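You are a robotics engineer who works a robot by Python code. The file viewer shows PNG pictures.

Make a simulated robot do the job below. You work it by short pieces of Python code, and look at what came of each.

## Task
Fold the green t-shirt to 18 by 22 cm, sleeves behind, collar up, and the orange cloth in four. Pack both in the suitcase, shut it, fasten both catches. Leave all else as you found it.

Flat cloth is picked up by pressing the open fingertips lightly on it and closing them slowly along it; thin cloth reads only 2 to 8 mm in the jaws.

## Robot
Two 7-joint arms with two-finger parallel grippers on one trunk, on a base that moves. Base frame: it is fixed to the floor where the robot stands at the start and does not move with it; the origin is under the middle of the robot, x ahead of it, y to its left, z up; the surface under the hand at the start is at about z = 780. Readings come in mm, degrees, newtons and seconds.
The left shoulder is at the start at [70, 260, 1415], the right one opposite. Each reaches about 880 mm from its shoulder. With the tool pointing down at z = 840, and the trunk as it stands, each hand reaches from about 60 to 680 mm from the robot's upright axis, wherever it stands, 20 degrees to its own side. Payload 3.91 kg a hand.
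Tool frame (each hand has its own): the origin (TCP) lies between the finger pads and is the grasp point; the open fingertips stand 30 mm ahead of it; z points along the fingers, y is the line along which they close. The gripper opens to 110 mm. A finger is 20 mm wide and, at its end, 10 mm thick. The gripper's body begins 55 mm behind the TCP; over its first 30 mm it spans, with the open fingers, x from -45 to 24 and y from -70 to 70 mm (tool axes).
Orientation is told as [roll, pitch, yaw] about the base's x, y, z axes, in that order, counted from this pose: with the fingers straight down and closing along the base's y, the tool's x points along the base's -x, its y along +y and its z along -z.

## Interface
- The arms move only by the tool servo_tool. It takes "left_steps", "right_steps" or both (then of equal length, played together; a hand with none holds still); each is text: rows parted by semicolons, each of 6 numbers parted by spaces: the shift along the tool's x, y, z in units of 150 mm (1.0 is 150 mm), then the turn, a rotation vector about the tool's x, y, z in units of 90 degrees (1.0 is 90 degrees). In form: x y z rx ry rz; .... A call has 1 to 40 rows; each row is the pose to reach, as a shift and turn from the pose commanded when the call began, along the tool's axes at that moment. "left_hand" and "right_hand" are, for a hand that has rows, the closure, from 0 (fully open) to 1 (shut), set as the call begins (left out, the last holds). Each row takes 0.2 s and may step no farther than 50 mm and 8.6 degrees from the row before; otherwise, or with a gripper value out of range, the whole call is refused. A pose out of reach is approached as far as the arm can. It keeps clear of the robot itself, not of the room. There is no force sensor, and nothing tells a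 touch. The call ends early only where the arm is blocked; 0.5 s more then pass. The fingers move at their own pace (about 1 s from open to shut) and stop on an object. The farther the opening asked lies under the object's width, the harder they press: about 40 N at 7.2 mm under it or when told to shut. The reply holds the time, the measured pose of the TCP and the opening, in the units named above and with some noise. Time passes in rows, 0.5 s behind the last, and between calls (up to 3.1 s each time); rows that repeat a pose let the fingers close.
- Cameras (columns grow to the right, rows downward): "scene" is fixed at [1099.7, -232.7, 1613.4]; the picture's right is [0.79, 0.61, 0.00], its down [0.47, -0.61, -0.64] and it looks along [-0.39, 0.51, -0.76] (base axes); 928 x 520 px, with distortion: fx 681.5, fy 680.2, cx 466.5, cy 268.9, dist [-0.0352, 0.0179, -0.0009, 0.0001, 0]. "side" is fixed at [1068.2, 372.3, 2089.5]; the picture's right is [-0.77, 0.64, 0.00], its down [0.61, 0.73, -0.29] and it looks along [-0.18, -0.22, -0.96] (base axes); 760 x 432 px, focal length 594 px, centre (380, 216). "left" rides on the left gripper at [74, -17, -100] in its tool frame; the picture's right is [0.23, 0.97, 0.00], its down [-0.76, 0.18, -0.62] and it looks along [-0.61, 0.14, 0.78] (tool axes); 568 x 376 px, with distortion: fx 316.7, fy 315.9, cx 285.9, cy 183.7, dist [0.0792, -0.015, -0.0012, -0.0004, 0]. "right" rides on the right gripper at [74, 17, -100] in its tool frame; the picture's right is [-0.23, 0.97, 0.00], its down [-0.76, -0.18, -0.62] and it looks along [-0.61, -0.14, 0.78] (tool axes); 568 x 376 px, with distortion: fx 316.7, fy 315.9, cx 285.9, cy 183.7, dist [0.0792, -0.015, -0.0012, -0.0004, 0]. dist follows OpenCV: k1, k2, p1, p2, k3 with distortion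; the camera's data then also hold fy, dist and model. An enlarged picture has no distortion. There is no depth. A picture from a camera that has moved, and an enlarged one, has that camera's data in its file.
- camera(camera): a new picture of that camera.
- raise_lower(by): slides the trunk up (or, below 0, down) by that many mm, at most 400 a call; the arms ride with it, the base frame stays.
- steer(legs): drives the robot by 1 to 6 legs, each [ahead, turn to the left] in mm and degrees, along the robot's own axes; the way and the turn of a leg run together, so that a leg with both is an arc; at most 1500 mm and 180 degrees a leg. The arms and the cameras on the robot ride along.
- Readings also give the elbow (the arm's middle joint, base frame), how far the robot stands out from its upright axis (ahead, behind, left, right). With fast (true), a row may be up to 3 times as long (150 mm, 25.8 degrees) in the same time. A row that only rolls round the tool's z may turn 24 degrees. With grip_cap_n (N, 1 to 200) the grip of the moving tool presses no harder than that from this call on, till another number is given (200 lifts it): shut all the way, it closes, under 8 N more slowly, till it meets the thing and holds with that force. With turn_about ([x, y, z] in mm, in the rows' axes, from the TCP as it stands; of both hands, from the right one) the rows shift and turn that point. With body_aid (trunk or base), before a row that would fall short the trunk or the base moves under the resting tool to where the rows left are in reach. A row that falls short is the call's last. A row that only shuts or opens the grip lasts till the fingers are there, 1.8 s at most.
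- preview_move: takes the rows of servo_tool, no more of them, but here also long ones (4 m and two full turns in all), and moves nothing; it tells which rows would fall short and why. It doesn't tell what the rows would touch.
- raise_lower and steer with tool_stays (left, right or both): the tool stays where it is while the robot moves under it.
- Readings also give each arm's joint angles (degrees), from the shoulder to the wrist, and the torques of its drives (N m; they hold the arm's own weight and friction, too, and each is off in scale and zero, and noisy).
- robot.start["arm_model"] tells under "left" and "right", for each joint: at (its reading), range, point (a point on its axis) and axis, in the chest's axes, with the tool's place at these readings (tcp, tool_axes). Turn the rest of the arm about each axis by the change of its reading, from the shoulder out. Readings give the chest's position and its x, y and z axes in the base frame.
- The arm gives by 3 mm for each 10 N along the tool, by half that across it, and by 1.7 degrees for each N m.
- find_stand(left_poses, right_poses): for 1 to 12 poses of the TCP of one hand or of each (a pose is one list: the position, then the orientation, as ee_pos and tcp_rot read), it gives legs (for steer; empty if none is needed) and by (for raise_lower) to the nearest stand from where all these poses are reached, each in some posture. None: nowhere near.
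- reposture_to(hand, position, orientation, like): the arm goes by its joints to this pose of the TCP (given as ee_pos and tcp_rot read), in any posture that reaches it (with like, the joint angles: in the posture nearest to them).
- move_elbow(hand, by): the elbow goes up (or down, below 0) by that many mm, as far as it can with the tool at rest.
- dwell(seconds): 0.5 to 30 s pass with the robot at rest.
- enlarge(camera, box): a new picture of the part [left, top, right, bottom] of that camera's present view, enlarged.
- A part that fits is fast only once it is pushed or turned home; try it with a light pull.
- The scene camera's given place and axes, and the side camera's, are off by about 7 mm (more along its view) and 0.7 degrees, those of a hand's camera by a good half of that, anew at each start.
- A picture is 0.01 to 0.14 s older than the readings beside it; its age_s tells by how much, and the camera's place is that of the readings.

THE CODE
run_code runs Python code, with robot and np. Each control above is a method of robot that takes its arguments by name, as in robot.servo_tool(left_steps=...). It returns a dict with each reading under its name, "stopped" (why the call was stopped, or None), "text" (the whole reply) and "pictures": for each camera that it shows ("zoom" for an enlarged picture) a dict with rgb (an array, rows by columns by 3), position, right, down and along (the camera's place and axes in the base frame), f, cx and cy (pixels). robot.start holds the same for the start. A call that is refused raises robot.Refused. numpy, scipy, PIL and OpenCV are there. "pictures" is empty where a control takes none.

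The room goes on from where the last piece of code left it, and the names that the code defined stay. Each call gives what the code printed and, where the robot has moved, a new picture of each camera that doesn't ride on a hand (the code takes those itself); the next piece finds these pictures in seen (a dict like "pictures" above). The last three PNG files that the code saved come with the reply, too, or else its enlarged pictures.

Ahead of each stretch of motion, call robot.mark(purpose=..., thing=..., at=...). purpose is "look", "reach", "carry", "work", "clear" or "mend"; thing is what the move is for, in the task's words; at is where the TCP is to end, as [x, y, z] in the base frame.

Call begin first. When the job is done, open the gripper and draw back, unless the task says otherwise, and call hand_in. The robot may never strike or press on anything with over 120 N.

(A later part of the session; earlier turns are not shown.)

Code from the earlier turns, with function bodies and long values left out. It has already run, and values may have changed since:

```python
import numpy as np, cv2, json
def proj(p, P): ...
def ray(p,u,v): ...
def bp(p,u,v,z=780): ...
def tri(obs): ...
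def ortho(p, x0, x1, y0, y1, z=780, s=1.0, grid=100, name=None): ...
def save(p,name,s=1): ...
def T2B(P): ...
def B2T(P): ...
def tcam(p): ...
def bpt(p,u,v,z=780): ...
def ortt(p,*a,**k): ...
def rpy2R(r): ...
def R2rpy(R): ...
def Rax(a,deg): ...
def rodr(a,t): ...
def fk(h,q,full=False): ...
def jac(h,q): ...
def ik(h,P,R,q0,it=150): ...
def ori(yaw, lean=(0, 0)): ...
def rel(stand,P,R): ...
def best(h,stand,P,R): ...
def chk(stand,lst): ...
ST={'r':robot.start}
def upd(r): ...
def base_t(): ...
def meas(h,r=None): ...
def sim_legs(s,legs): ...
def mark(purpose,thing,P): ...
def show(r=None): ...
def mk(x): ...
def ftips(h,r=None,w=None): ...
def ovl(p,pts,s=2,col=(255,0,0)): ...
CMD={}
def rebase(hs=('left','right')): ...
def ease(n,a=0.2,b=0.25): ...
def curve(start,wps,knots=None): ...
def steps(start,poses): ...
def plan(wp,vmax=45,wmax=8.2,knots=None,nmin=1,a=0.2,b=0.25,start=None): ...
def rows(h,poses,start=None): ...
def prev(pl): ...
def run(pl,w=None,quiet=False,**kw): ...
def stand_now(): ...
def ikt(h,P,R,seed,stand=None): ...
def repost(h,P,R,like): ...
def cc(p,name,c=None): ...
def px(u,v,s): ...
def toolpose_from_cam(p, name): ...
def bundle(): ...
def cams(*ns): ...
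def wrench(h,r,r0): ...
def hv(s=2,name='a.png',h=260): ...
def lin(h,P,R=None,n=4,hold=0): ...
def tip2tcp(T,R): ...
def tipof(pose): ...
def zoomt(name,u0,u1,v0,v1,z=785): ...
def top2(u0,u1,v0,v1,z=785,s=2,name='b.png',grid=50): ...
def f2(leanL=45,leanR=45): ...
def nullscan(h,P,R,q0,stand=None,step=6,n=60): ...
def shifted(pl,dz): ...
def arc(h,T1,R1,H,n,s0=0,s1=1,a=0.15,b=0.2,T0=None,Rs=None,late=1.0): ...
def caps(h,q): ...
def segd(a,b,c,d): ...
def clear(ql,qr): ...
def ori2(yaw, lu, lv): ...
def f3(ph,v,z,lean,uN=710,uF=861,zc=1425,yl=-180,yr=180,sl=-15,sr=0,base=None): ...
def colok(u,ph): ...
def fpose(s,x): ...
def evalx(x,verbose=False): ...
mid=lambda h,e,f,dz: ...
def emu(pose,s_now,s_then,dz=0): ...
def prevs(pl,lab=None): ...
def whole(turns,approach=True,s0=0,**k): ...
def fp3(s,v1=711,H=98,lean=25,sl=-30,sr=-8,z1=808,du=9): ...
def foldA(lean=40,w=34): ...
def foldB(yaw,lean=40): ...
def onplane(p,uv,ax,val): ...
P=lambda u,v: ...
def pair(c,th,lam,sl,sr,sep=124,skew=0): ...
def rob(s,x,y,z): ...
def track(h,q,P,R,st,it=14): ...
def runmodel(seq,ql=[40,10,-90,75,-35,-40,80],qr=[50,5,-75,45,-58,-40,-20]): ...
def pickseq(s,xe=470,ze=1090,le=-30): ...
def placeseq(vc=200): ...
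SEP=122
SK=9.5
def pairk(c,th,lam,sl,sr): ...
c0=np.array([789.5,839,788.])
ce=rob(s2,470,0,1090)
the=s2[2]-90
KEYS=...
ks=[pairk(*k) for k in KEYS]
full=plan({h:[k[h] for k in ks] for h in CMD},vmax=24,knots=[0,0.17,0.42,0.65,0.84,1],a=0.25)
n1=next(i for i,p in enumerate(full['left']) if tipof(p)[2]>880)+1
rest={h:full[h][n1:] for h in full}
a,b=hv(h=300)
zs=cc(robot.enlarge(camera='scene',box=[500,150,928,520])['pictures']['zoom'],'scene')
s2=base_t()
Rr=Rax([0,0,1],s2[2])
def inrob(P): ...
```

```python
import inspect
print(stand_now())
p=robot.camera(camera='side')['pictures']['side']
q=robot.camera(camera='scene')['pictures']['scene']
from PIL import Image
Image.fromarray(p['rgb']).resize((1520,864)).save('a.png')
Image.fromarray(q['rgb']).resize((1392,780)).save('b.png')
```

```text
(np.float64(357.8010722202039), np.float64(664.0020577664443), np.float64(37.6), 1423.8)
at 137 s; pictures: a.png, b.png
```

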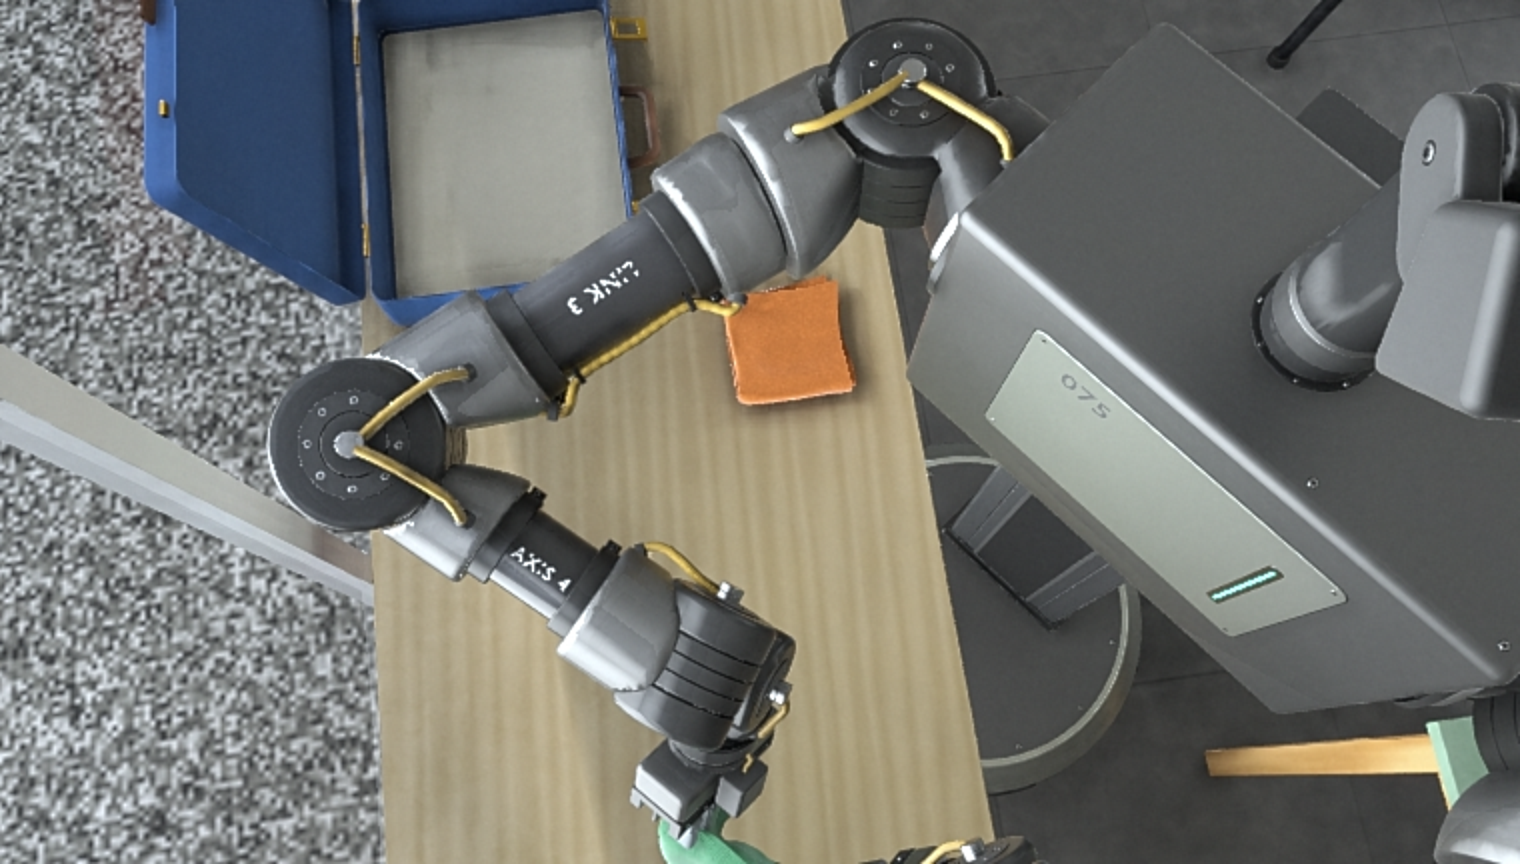

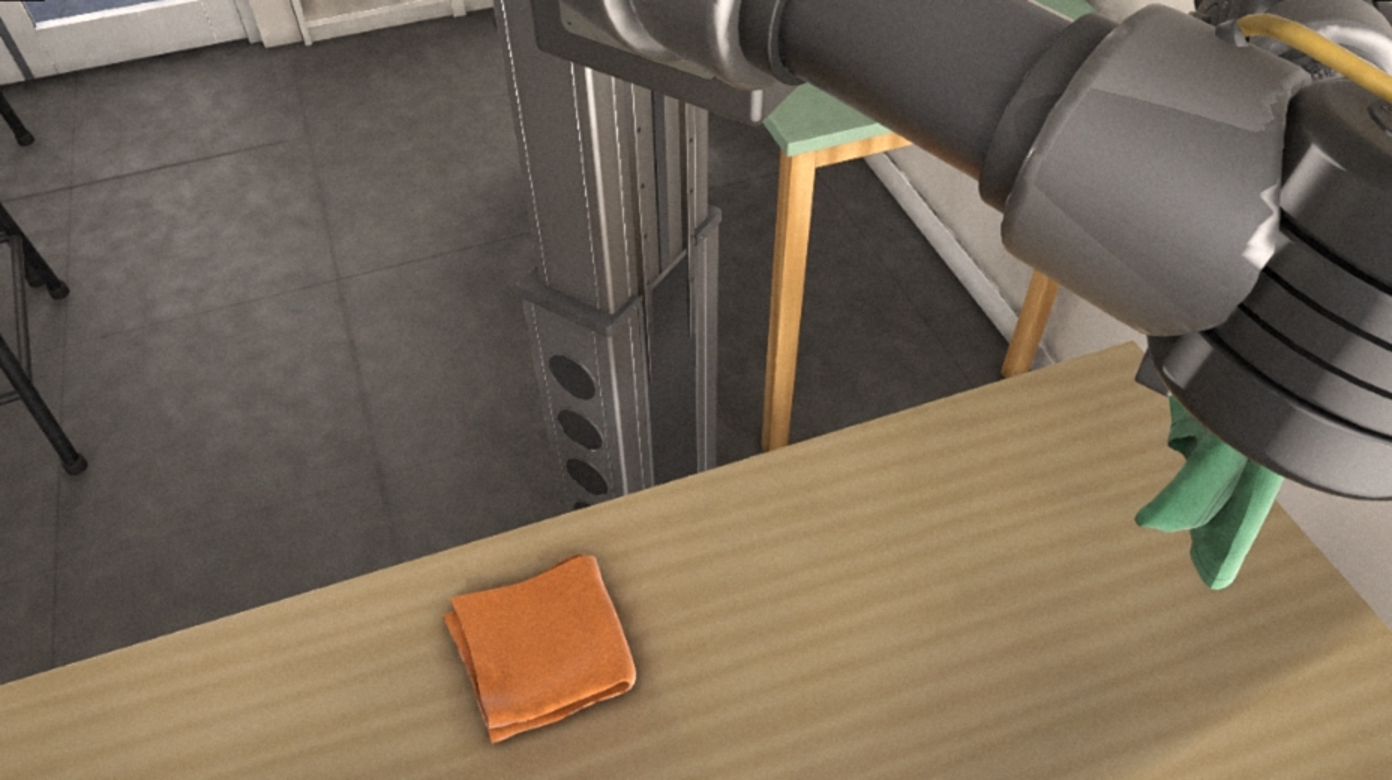

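```python
C=cams('left','right')
print(type(C), C.keys() if isinstance(C,dict) else len(C))
hv()
print(ST['r']['text'])
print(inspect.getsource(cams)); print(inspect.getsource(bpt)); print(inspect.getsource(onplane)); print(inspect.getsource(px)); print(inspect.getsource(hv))
```

```text
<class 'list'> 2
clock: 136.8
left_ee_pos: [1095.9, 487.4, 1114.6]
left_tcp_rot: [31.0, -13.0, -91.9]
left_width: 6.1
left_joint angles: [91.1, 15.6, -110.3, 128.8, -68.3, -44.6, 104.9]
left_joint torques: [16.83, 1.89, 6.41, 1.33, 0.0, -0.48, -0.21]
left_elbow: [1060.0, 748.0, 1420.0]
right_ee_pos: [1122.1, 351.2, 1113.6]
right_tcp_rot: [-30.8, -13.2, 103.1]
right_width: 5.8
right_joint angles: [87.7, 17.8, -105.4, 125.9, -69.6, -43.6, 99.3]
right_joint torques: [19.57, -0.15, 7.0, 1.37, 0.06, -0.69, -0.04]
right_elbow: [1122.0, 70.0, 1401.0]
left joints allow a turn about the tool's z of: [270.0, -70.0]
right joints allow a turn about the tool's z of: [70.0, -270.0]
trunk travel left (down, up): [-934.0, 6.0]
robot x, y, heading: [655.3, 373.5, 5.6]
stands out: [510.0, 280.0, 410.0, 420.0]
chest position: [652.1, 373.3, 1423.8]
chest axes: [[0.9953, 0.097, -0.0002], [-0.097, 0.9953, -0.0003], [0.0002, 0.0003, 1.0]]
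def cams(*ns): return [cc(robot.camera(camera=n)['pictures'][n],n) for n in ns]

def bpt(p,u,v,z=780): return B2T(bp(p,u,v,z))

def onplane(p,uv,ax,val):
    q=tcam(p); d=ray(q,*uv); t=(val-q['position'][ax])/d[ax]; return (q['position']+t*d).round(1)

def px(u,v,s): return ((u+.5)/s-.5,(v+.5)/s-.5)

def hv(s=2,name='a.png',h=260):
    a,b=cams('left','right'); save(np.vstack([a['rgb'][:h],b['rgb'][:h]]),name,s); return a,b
at 137 s; pictures: a.png
```

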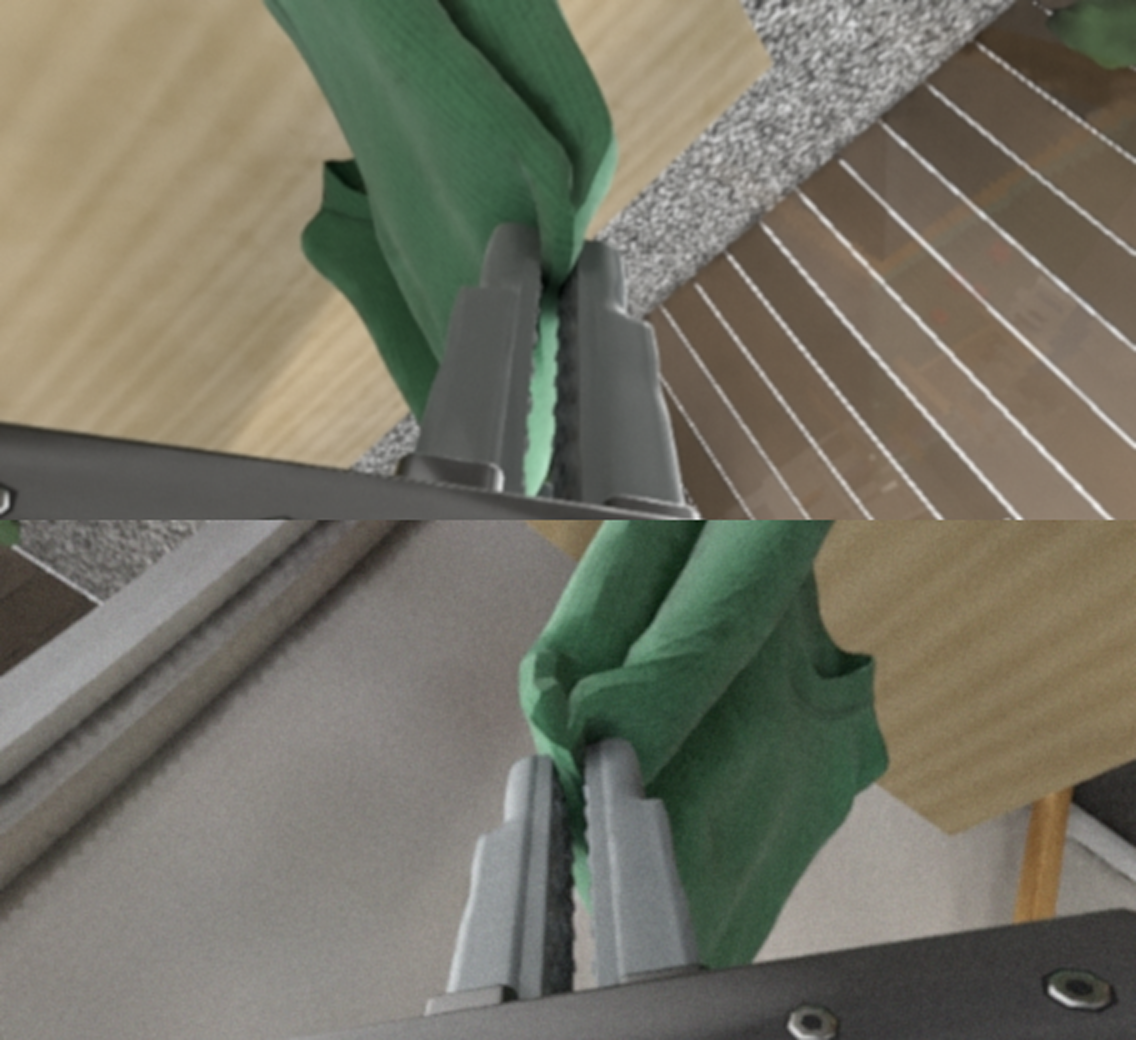

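```python
A=cc(robot.enlarge(camera='side',box=[160,0,350,170])['pictures']['zoom'],'side')
print(A['rgb'].shape)
save(np.hstack([ortt(A,700,1120,-130,340,z=786,s=1.6,grid=50),ortt(A,700,1120,-130,340,z=857,s=1.6,grid=50)]),'b.png')
s=stand_now()[:3]
for legs in ([[-90,52.4],[-385,0],[0,-90]],):
    for i in range(len(legs)): print(sim_legs(s,legs[:i+1]).round(1))
```

```text
(432, 760, 3)
[319.4 586.   90. ]
[319.4 201.   90. ]
[319.4 201.    0. ]
at 137 s; pictures: b.png
```

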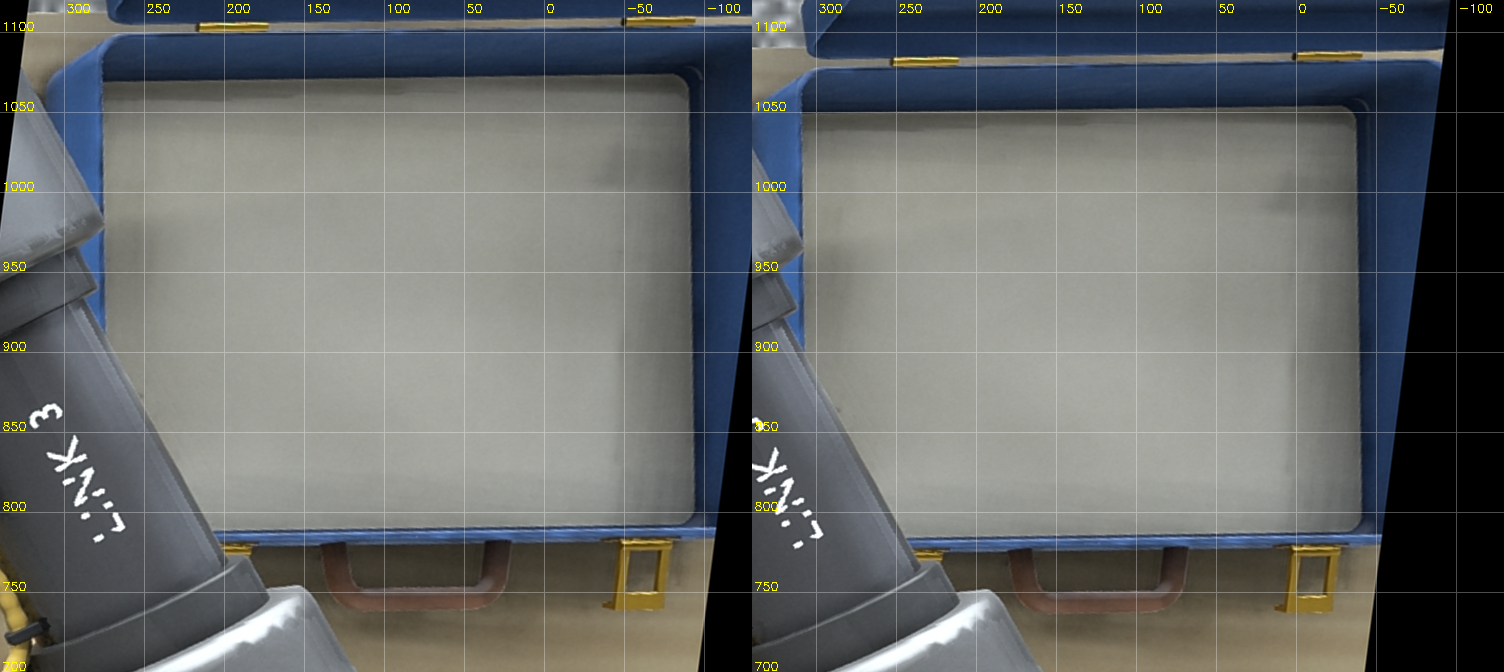

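```python
s=stand_now()[:3]
legs=[[-90,52.4],[-388,0],[0,-90]]
e=sim_legs(s,legs); print(e)
mark('carry','green t-shirt',rob(e,470,0,1115))
r=upd(robot.steer(legs=legs)); rebase(); show()
a,b=cams('left','right'); save(np.vstack([a['rgb'],b['rgb']]),'a.png',2)
```

```text
[319.4359328  198.03379928   0.        ]
t 146.6 stopped None base [314.2 198.4  -0.5] chest z 1423.8
  left [ 767.3  263.  1114.3] rpy [ 30.9 -13.2 -98.3] w 5.8 q [91, 16, -110, 129, -68, -45, 104] elb [ 759.  529. 1419.]
  right [ 779.   124.5 1113.8] rpy [-30.7 -12.8  96.8] w 5.5 q [88, 17, -105, 126, -70, -43, 100] elb [ 749. -152. 1402.]
at 147 s; pictures: scene, side, a.png
```

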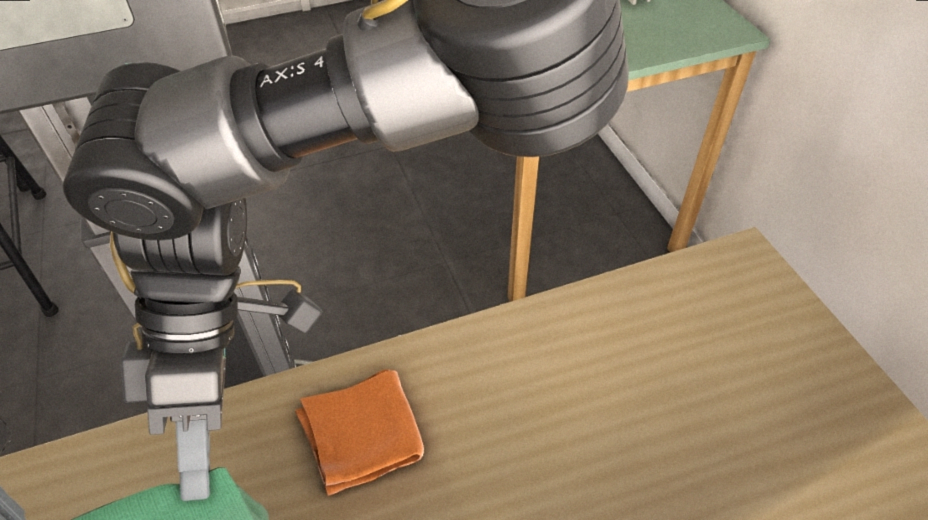

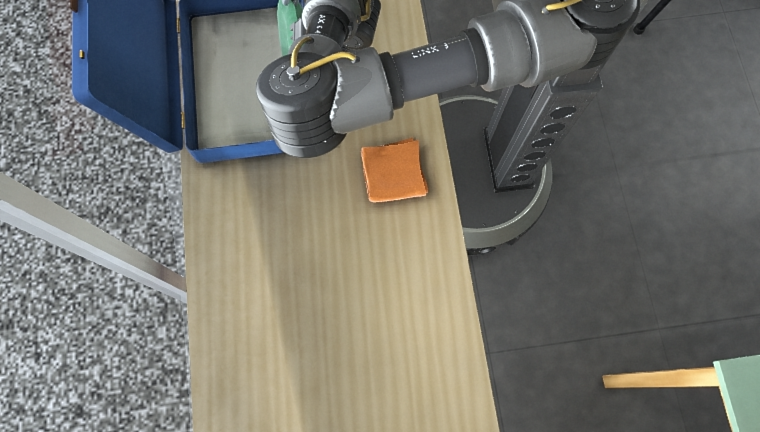

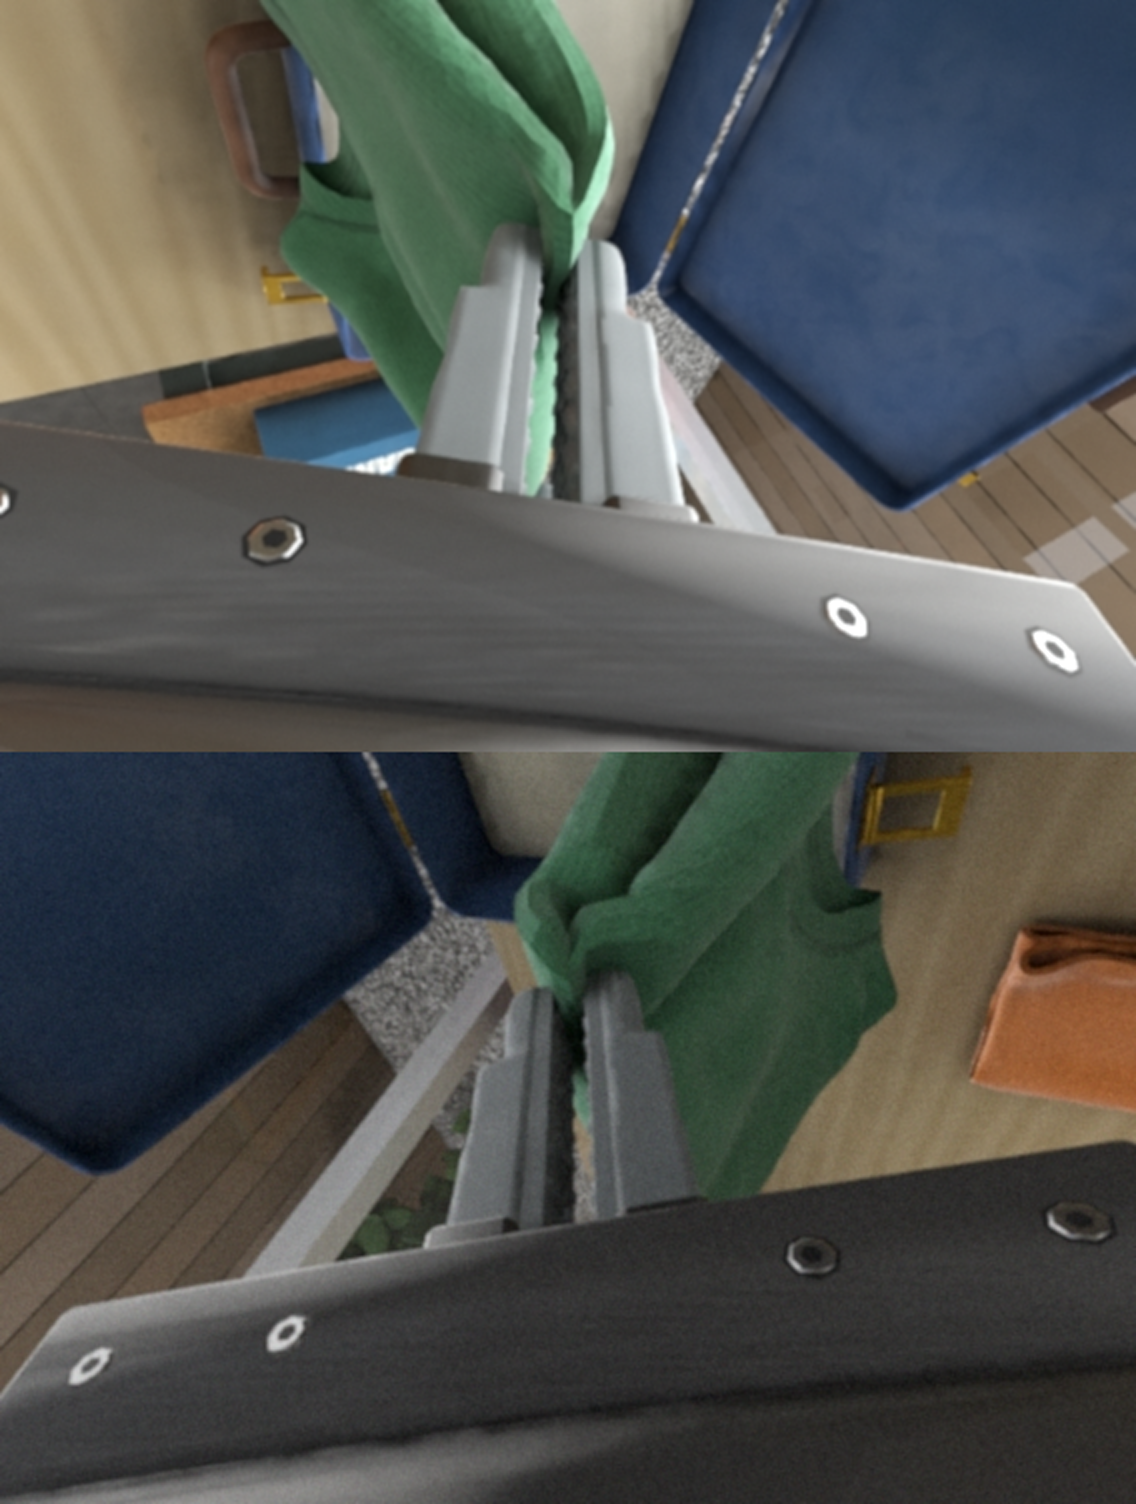

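```python
for uv in [(0,403),(160,369),(335,335)]: print('edge',bpt(a,*px(*uv,2),780).round())
for z in (0,400,600,780):
    print(z,[bpt(a,*px(*uv,2),z).round().tolist() for uv in [(143,407),(370,362),(255,410),(160,372)]])
print('hasp R',[bpt(a,*px(*uv,2),840).round().tolist() for uv in [(264,270),(268,303),(325,300)]])
print('hasp L',[bpt(b,*px(uv[0],uv[1]-752,2),840).round().tolist() for uv in [(968,772),(955,835),(868,785),(868,843)]])
print('case L inner floor',bpt(b,*px(500,855-752,2),786).round(), 'hinge corner',bpt(b,*px(437,905-752,2),857).round(), bpt(a,*px(650,290,2),857).round())
print('collar tips',onplane(a,px(300,162,2),1,165),onplane(a,px(282,245,2),1,110),onplane(b,px(880,890-752,2),1,235),onplane(b,px(897,1000-752,2),1,285))
```

```text
edge [ 542. -151.  780.]
edge [ 643. -150.  780.]
edge [ 782. -155.  780.]
0 [[415.0, -1311.0, -0.0], [995.0, -1351.0, 0.0], [655.0, -1457.0, 0.0], [486.0, -1178.0, 0.0]]
400 [[519.0, -741.0, 400.0], [902.0, -767.0, 400.0], [677.0, -837.0, 400.0], [566.0, -653.0, 400.0]]
600 [[572.0, -455.0, 600.0], [855.0, -475.0, 600.0], [688.0, -527.0, 600.0], [606.0, -391.0, 600.0]]
780 [[618.0, -199.0, 780.0], [813.0, -213.0, 780.0], [699.0, -248.0, 780.0], [642.0, -155.0, 780.0]]
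hasp R [[735.0, 10.0, 840.0], [732.0, -24.0, 840.0], [770.0, -32.0, 840.0]]
hasp L [[735.0, 212.0, 840.0], [733.0, 242.0, 840.0], [775.0, 217.0, 840.0], [771.0, 248.0, 840.0]]
case L inner floor [1060.  306.  786.] hinge corner [1079.  304.  857.] [1078.  -93.  857.]
collar tips [755.2 165.  929.8] [742.1 110.  920.7] [755.4 235.  894.5] [736.9 285.  911.1]
at 147 s; pictures: none, as the robot has not moved
```

```python
A=cc(robot.enlarge(camera='side',box=[230,0,370,80])['pictures']['zoom'],'side')
save(A['rgb'],'b.png',2)
print([tipof(CMD[h]).round(1) for h in CMD], tcam(A)['position'])
```

```text
[array([ 781.7,  254.9, 1089.2]), array([ 793.5,  132. , 1088.6])] [ 708.68298066  881.45630709 2090.08091956]
at 147 s; pictures: b.png
```

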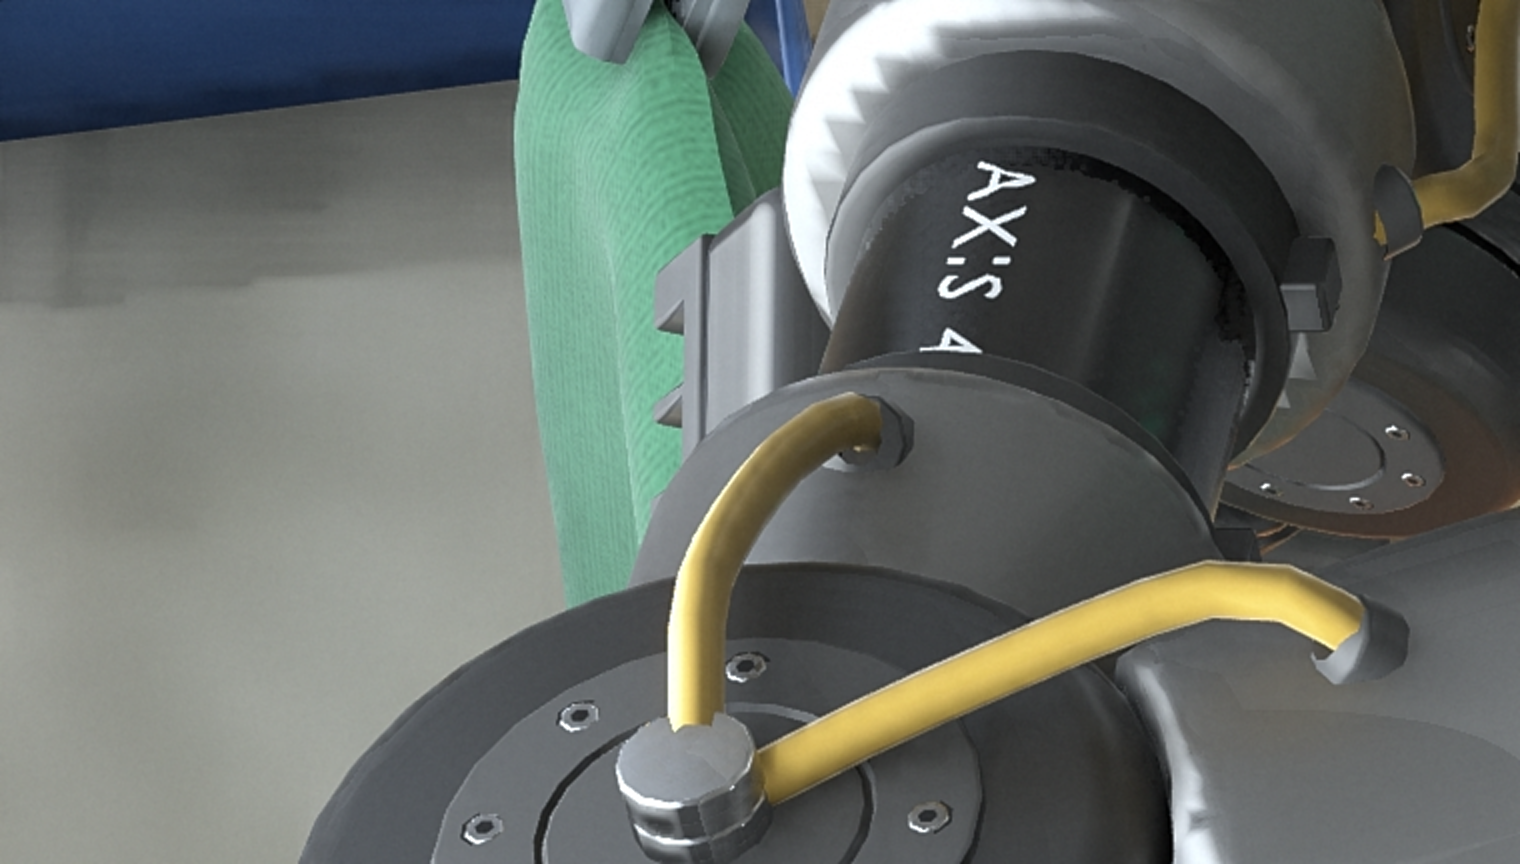

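```python
s=stand_now()[:3]
VC=194
keys=[((835,1006),-26),((788,1000),-20),((792,990),-17),((830,982),-15),((880,955),-13),((930,905),-11),((975,855),-10),((1005,825),-10),((1020,812),-10),((1035,812),-15)]
def kp(keys,vc=VC): return [pairk((u,vc,z),-90.5,l,-15,15) for (u,z),l in keys]
for fw in (85,110):
  for dz in (-50,-80):
    s2=sim_legs(s,[[fw,0]])
    K=kp(keys)
    pl={h:[emu(k[h],s,s2,dz) for k in K] for h in CMD}
    print(fw,dz,prevs(pl))
r=ST['r']
for fw,dz in ((85,-80),(110,-80)):
    s2=sim_legs(s,[[fw,0]])
    runmodel([(str(keys[i]),k,(*s2,1424+dz)) for i,k in enumerate(kp(keys))],r['left_joint angles'],r['right_joint angles']); print()
```

```text
85 -50 ok
85 -80 ok
110 -50 ok
110 -80 ok
((835, 1006), -26) [  98.   10. -120.  133.  -61.  -43.  113.] 11 [  97.   11. -119.  131.  -60.  -41.  110.] 13 (82, 'body', 'body')
((788, 1000), -20) [  99.    7. -121.  138.  -61.  -40.  122.] 6 [  98.    9. -120.  136.  -61.  -39.  118.] 8 (82, 'body', 'body')
((792, 990), -17) [  96.   10. -119.  135.  -59.  -36.  115.] 9 [  96.   12. -118.  133.  -59.  -35.  112.] 11 (82, 'body', 'body')
((830, 982), -15) [  93.   16. -115.  126.  -57.  -30.  101.] 18 [  93.   17. -115.  125.  -56.  -28.   99.] 19 (82, 'body', 'body')
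((880, 955), -13) [  88.   19. -112.  113.  -54.  -23.   86.] 25 [  88.   19. -112.  111.  -54.  -22.   85.] 25 (82, 'body', 'body')
((930, 905), -11) [  81.   19. -109.   96.  -51.  -18.   71.] 25 [  81.   18. -109.   94.  -51.  -16.   70.] 25 (82, 'body', 'body')
((975, 855), -10) [  74.   15. -106.   78.  -48.  -12.   58.] 25 [  74.   14. -106.   75.  -49.  -11.   56.] 24 (82, 'body', 'body')
((1005, 825), -10) [  70.   12. -104.   64.  -47.   -8.   48.] 22 [  70.   10. -103.   60.  -48.   -7.   47.] 20 (82, 'body', 'body')
((1020, 812), -10) [  68.    9. -102.   56.  -47.   -6.   43.] 19 [  68.    7. -102.   52.  -48.   -4.   41.] 17 (82, 'body', 'body')
((1035, 812), -15) [ 66.  10. -99.  57. -44. -12.  39.] 20 [ 66.   8. -99.  53. -45. -10.  38.] 18 (82, 'body', 'body')

((835, 1006), -26) [  99.    5. -123.  137.  -63.  -46.  124.] 7 [  99.    7. -122.  136.  -63.  -44.  120.] 8 (82, 'body', 'body')
((788, 1000), -20) [ 100.    1. -123.  142.  -64.  -44.  132.] 2 [  99.    3. -122.  141.  -63.  -42.  128.] 3 (77, 'j5', 'j5')
((792, 990), -17) [  97.    6. -121.  139.  -61.  -40.  123.] 5 [  97.    8. -120.  137.  -60.  -39.  120.] 7 (82, 'body', 'body')
((830, 982), -15) [  94.   14. -117.  131.  -58.  -33.  108.] 13 [  94.   15. -116.  129.  -58.  -32.  105.] 15 (82, 'body', 'body')
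((880, 955), -13) [  88.   19. -113.  118.  -55.  -26.   91.] 25 [  88.   19. -113.  116.  -55.  -25.   89.] 25 (82, 'body', 'body')
((930, 905), -11) [  80.   19. -110.  101.  -51.  -21.   75.] 25 [  81.   19. -110.   99.  -51.  -20.   73.] 25 (82, 'body', 'body')
((975, 855), -10) [  74.   17. -107.   84.  -49.  -16.   61.] 25 [  74.   16. -106.   82.  -49.  -14.   60.] 25 (82, 'body', 'body')
((1005, 825), -10) [  69.   14. -104.   72.  -47.  -12.   52.] 24 [  70.   13. -104.   68.  -48.  -11.   51.] 23 (82, 'body', 'body')
((1020, 812), -10) [  67.   12. -102.   64.  -47.  -11.   47.] 22 [  67.   11. -102.   61.  -48.   -9.   45.] 21 (82, 'body', 'body')
((1035, 812), -15) [ 66.  13. -99.  65. -44. -16.  43.] 23 [ 66.  12. -99.  62. -45. -15.  42.] 22 (82, 'body', 'body')
at 147 s; pictures: scene, side
```

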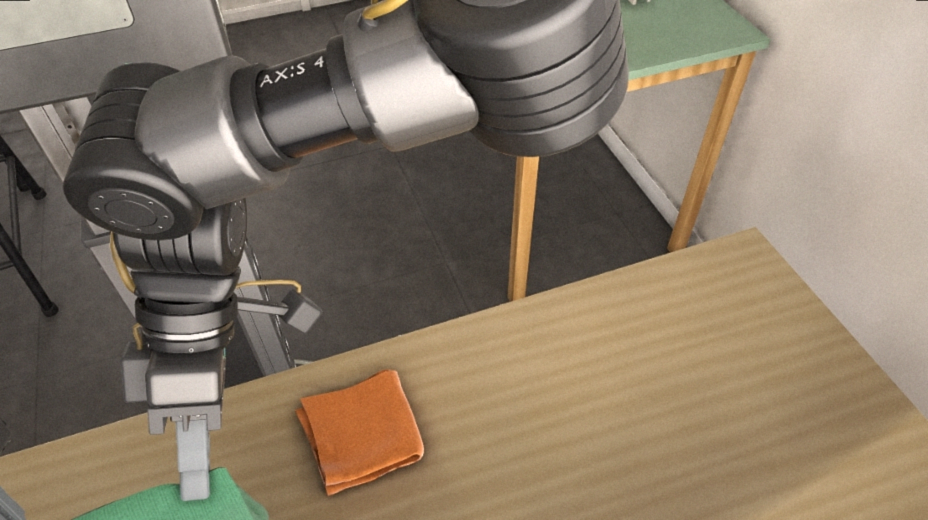

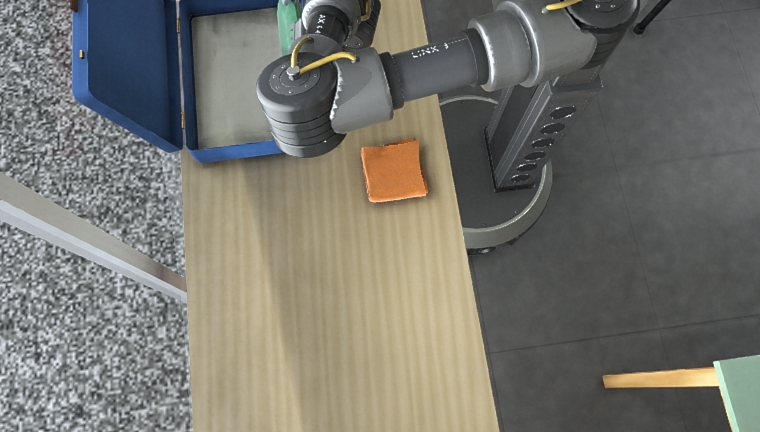

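```python
mark('carry','green t-shirt',(850,194,1045))
r=upd(robot.steer(legs=[[75,0]])); rebase()
r=upd(robot.raise_lower(by=-70)); rebase(); show()
a,b=cams('left','right'); save(np.vstack([a['rgb'][:260],b['rgb'][:260]]),'a.png',2)
A=cc(robot.enlarge(camera='side',box=[170,0,360,108])['pictures']['zoom'],'side')
save(A['rgb'],'b.png',1.5)
print([tipof(CMD[h]).round(1) for h in CMD])
```

```text
t 150.7 stopped None base [389.2 194.3  -0.9] chest z 1356.1
  left [ 843.2  261.4 1044.6] rpy [ 30.9 -13.2 -98.3] w 5.8 q [90, 16, -110, 128, -68, -45, 104] elb [ 834.  528. 1348.]
  right [ 853.9  123.  1043.9] rpy [-30.7 -12.8  96.8] w 5.5 q [88, 18, -106, 126, -70, -44, 100] elb [ 824. -154. 1332.]
[array([ 857.6,  253.3, 1019.5]), array([ 868.4,  130.5, 1018.7])]
at 154 s; pictures: scene, side, a.png, b.png
```

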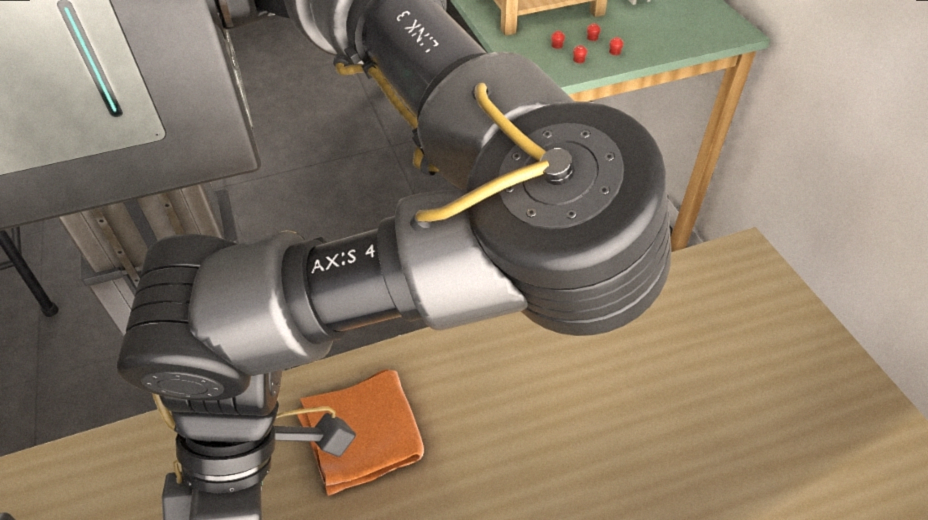

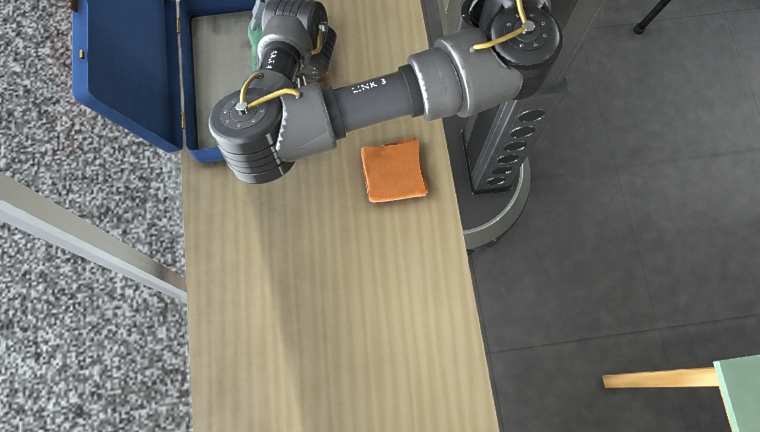

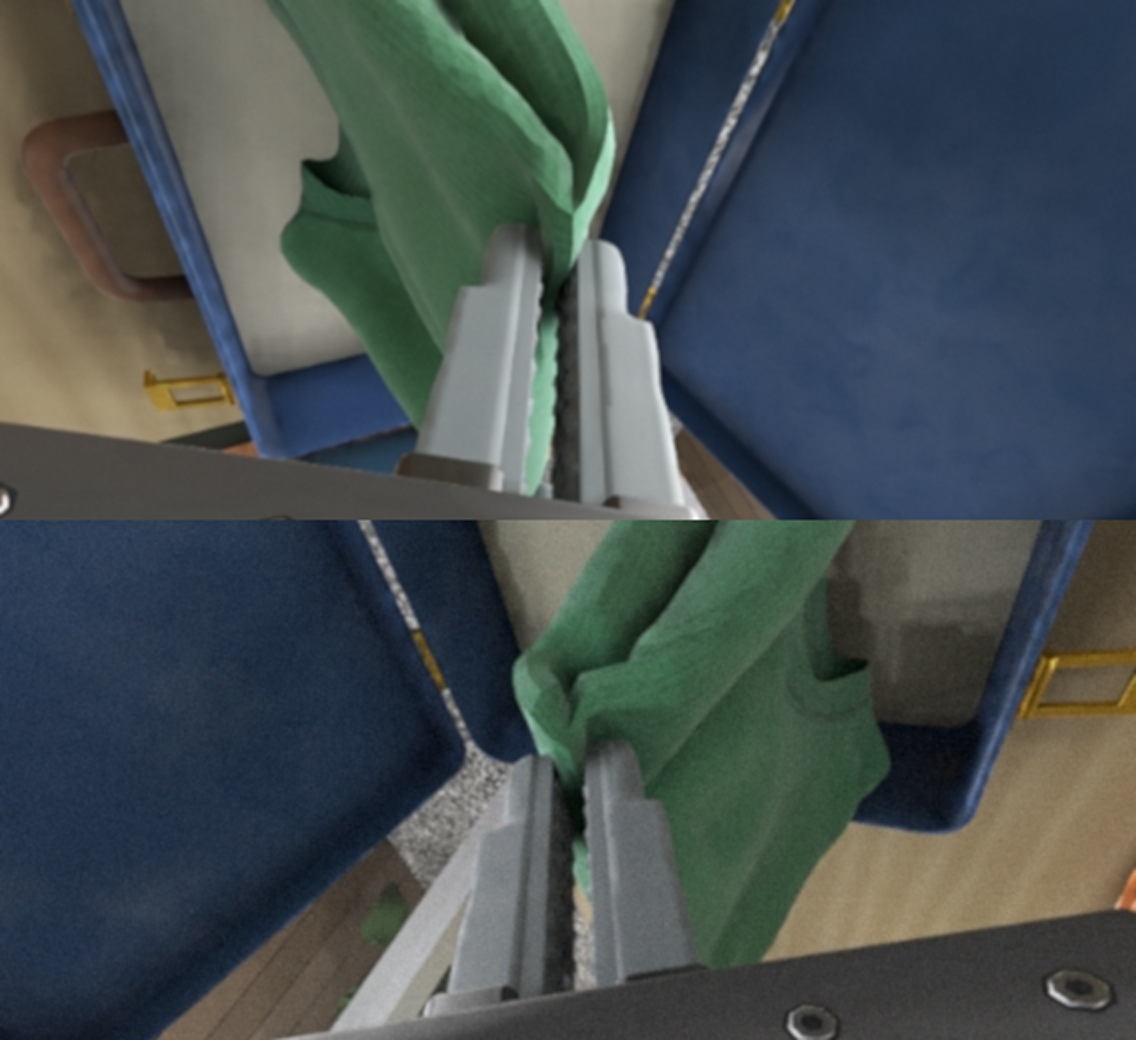

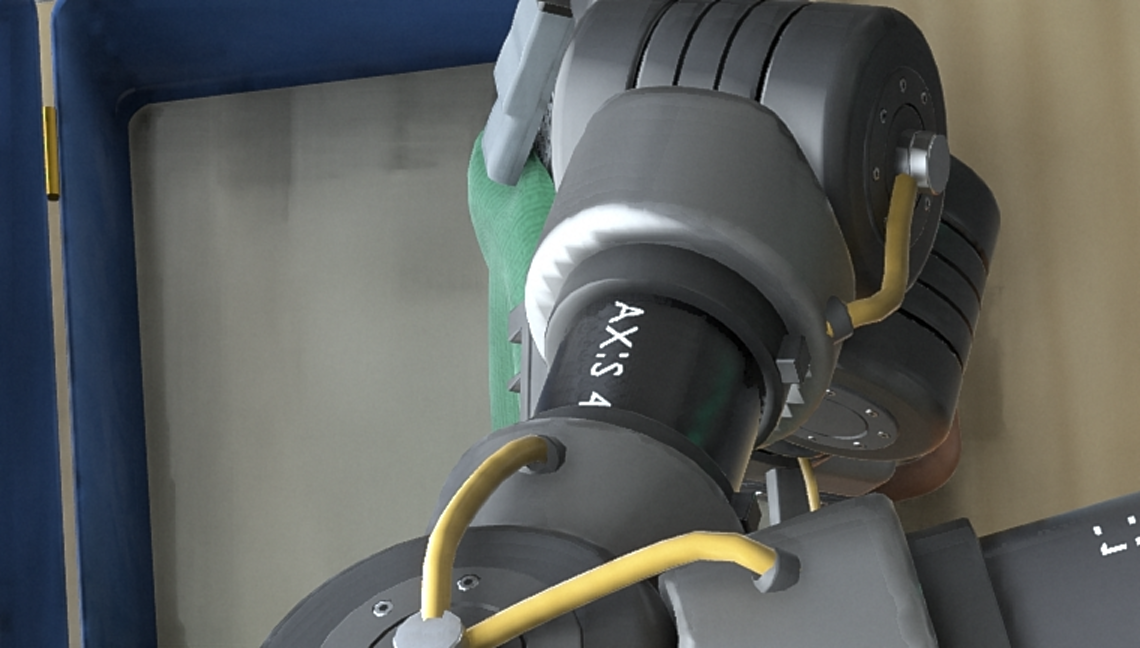

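```python
for z in (810,850,900): print(z,bpt(A,*px(489,330,1.5),z).round(), bpt(A,*px(491,420,1.5),z).round())
VC=193
k1=[((830,1008),-26),((792,1001),-21),((790,992),-18),((830,982),-15),((880,955),-13)]
K=kp(k1,VC)
pl=plan({h:[k[h] for k in K] for h in CMD},vmax=18,knots=[0,.15,.36,.44,.7,1])
print(len(pl['left']),prevs(pl))
print([ (tipof(p)[[0,2]]).round().tolist() for p in pl['left']])
```

```text
810 [924.  53. 810.] [926.  95. 810.]
850 [917.  79. 850.] [919. 119. 850.]
900 [909. 111. 900.] [911. 150. 900.]
15 ok
[[850.0, 1016.0], [839.0, 1012.0], [824.0, 1008.0], [806.0, 1005.0], [791.0, 1003.0], [787.0, 997.0], [787.0, 990.0], [798.0, 987.0], [814.0, 985.0], [829.0, 981.0], [842.0, 975.0], [854.0, 969.0], [864.0, 963.0], [872.0, 958.0], [876.0, 955.0]]
at 154 s; pictures: scene, side
```

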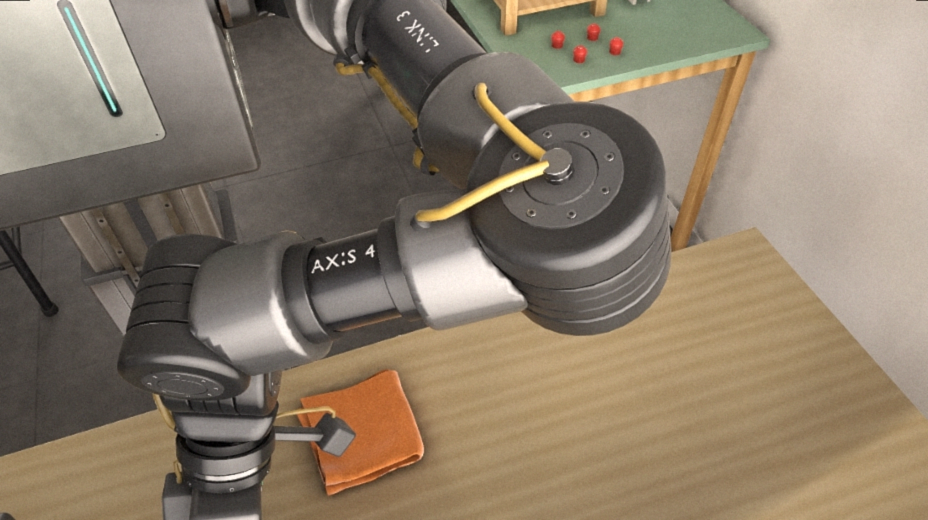

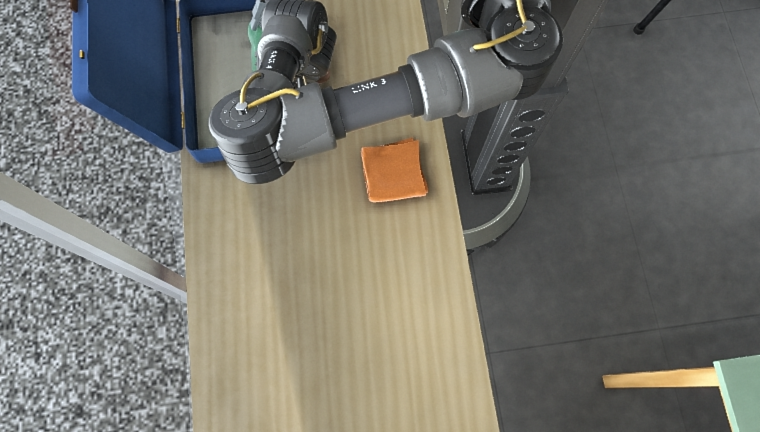

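```python
k1=[((825,1009),-24),((778,1002),-14)]
K=kp(k1,VC)
pl=plan({h:[k[h] for k in K] for h in CMD},vmax=18)
print(len(pl['left']),prevs(pl))
mark('carry','green t-shirt',(778,193,1030))
run(pl)
a,b=cams('left','right'); save(np.vstack([a['rgb'][:260],b['rgb'][:260]]),'a.png',2)
A=cc(robot.enlarge(camera='side',box=[200,0,390,108])['pictures']['zoom'],'side')
save(A['rgb'],'b.png',1.5)
```

```text
6 ok
t 155.7 stopped None base [389.1 194.2  -0.9] chest z 1352.9
  left [ 766.3  261.8 1029.8] rpy [ 14.3 -14.4 -94.2] w 5.8 q [90, 14, -109, 134, -68, -32, 114] elb [ 836.  518. 1344.]
  right [ 775.2  124.5 1029.7] rpy [-14.6 -14.4  93.1] w 5.5 q [90, 15, -108, 132, -68, -31, 110] elb [ 827. -140. 1342.]
   err left [-0.5 -0.1 -0.3] tq [16.91, 2.23, 5.14, 1.16, 0.24, -0.39, -0.15]
   err right [ 0.1  0.3 -0.4] tq [18.42, -0.19, 6.67, 1.44, 0.24, -0.27, -0.08]
at 157 s; pictures: scene, side, a.png, b.png
```

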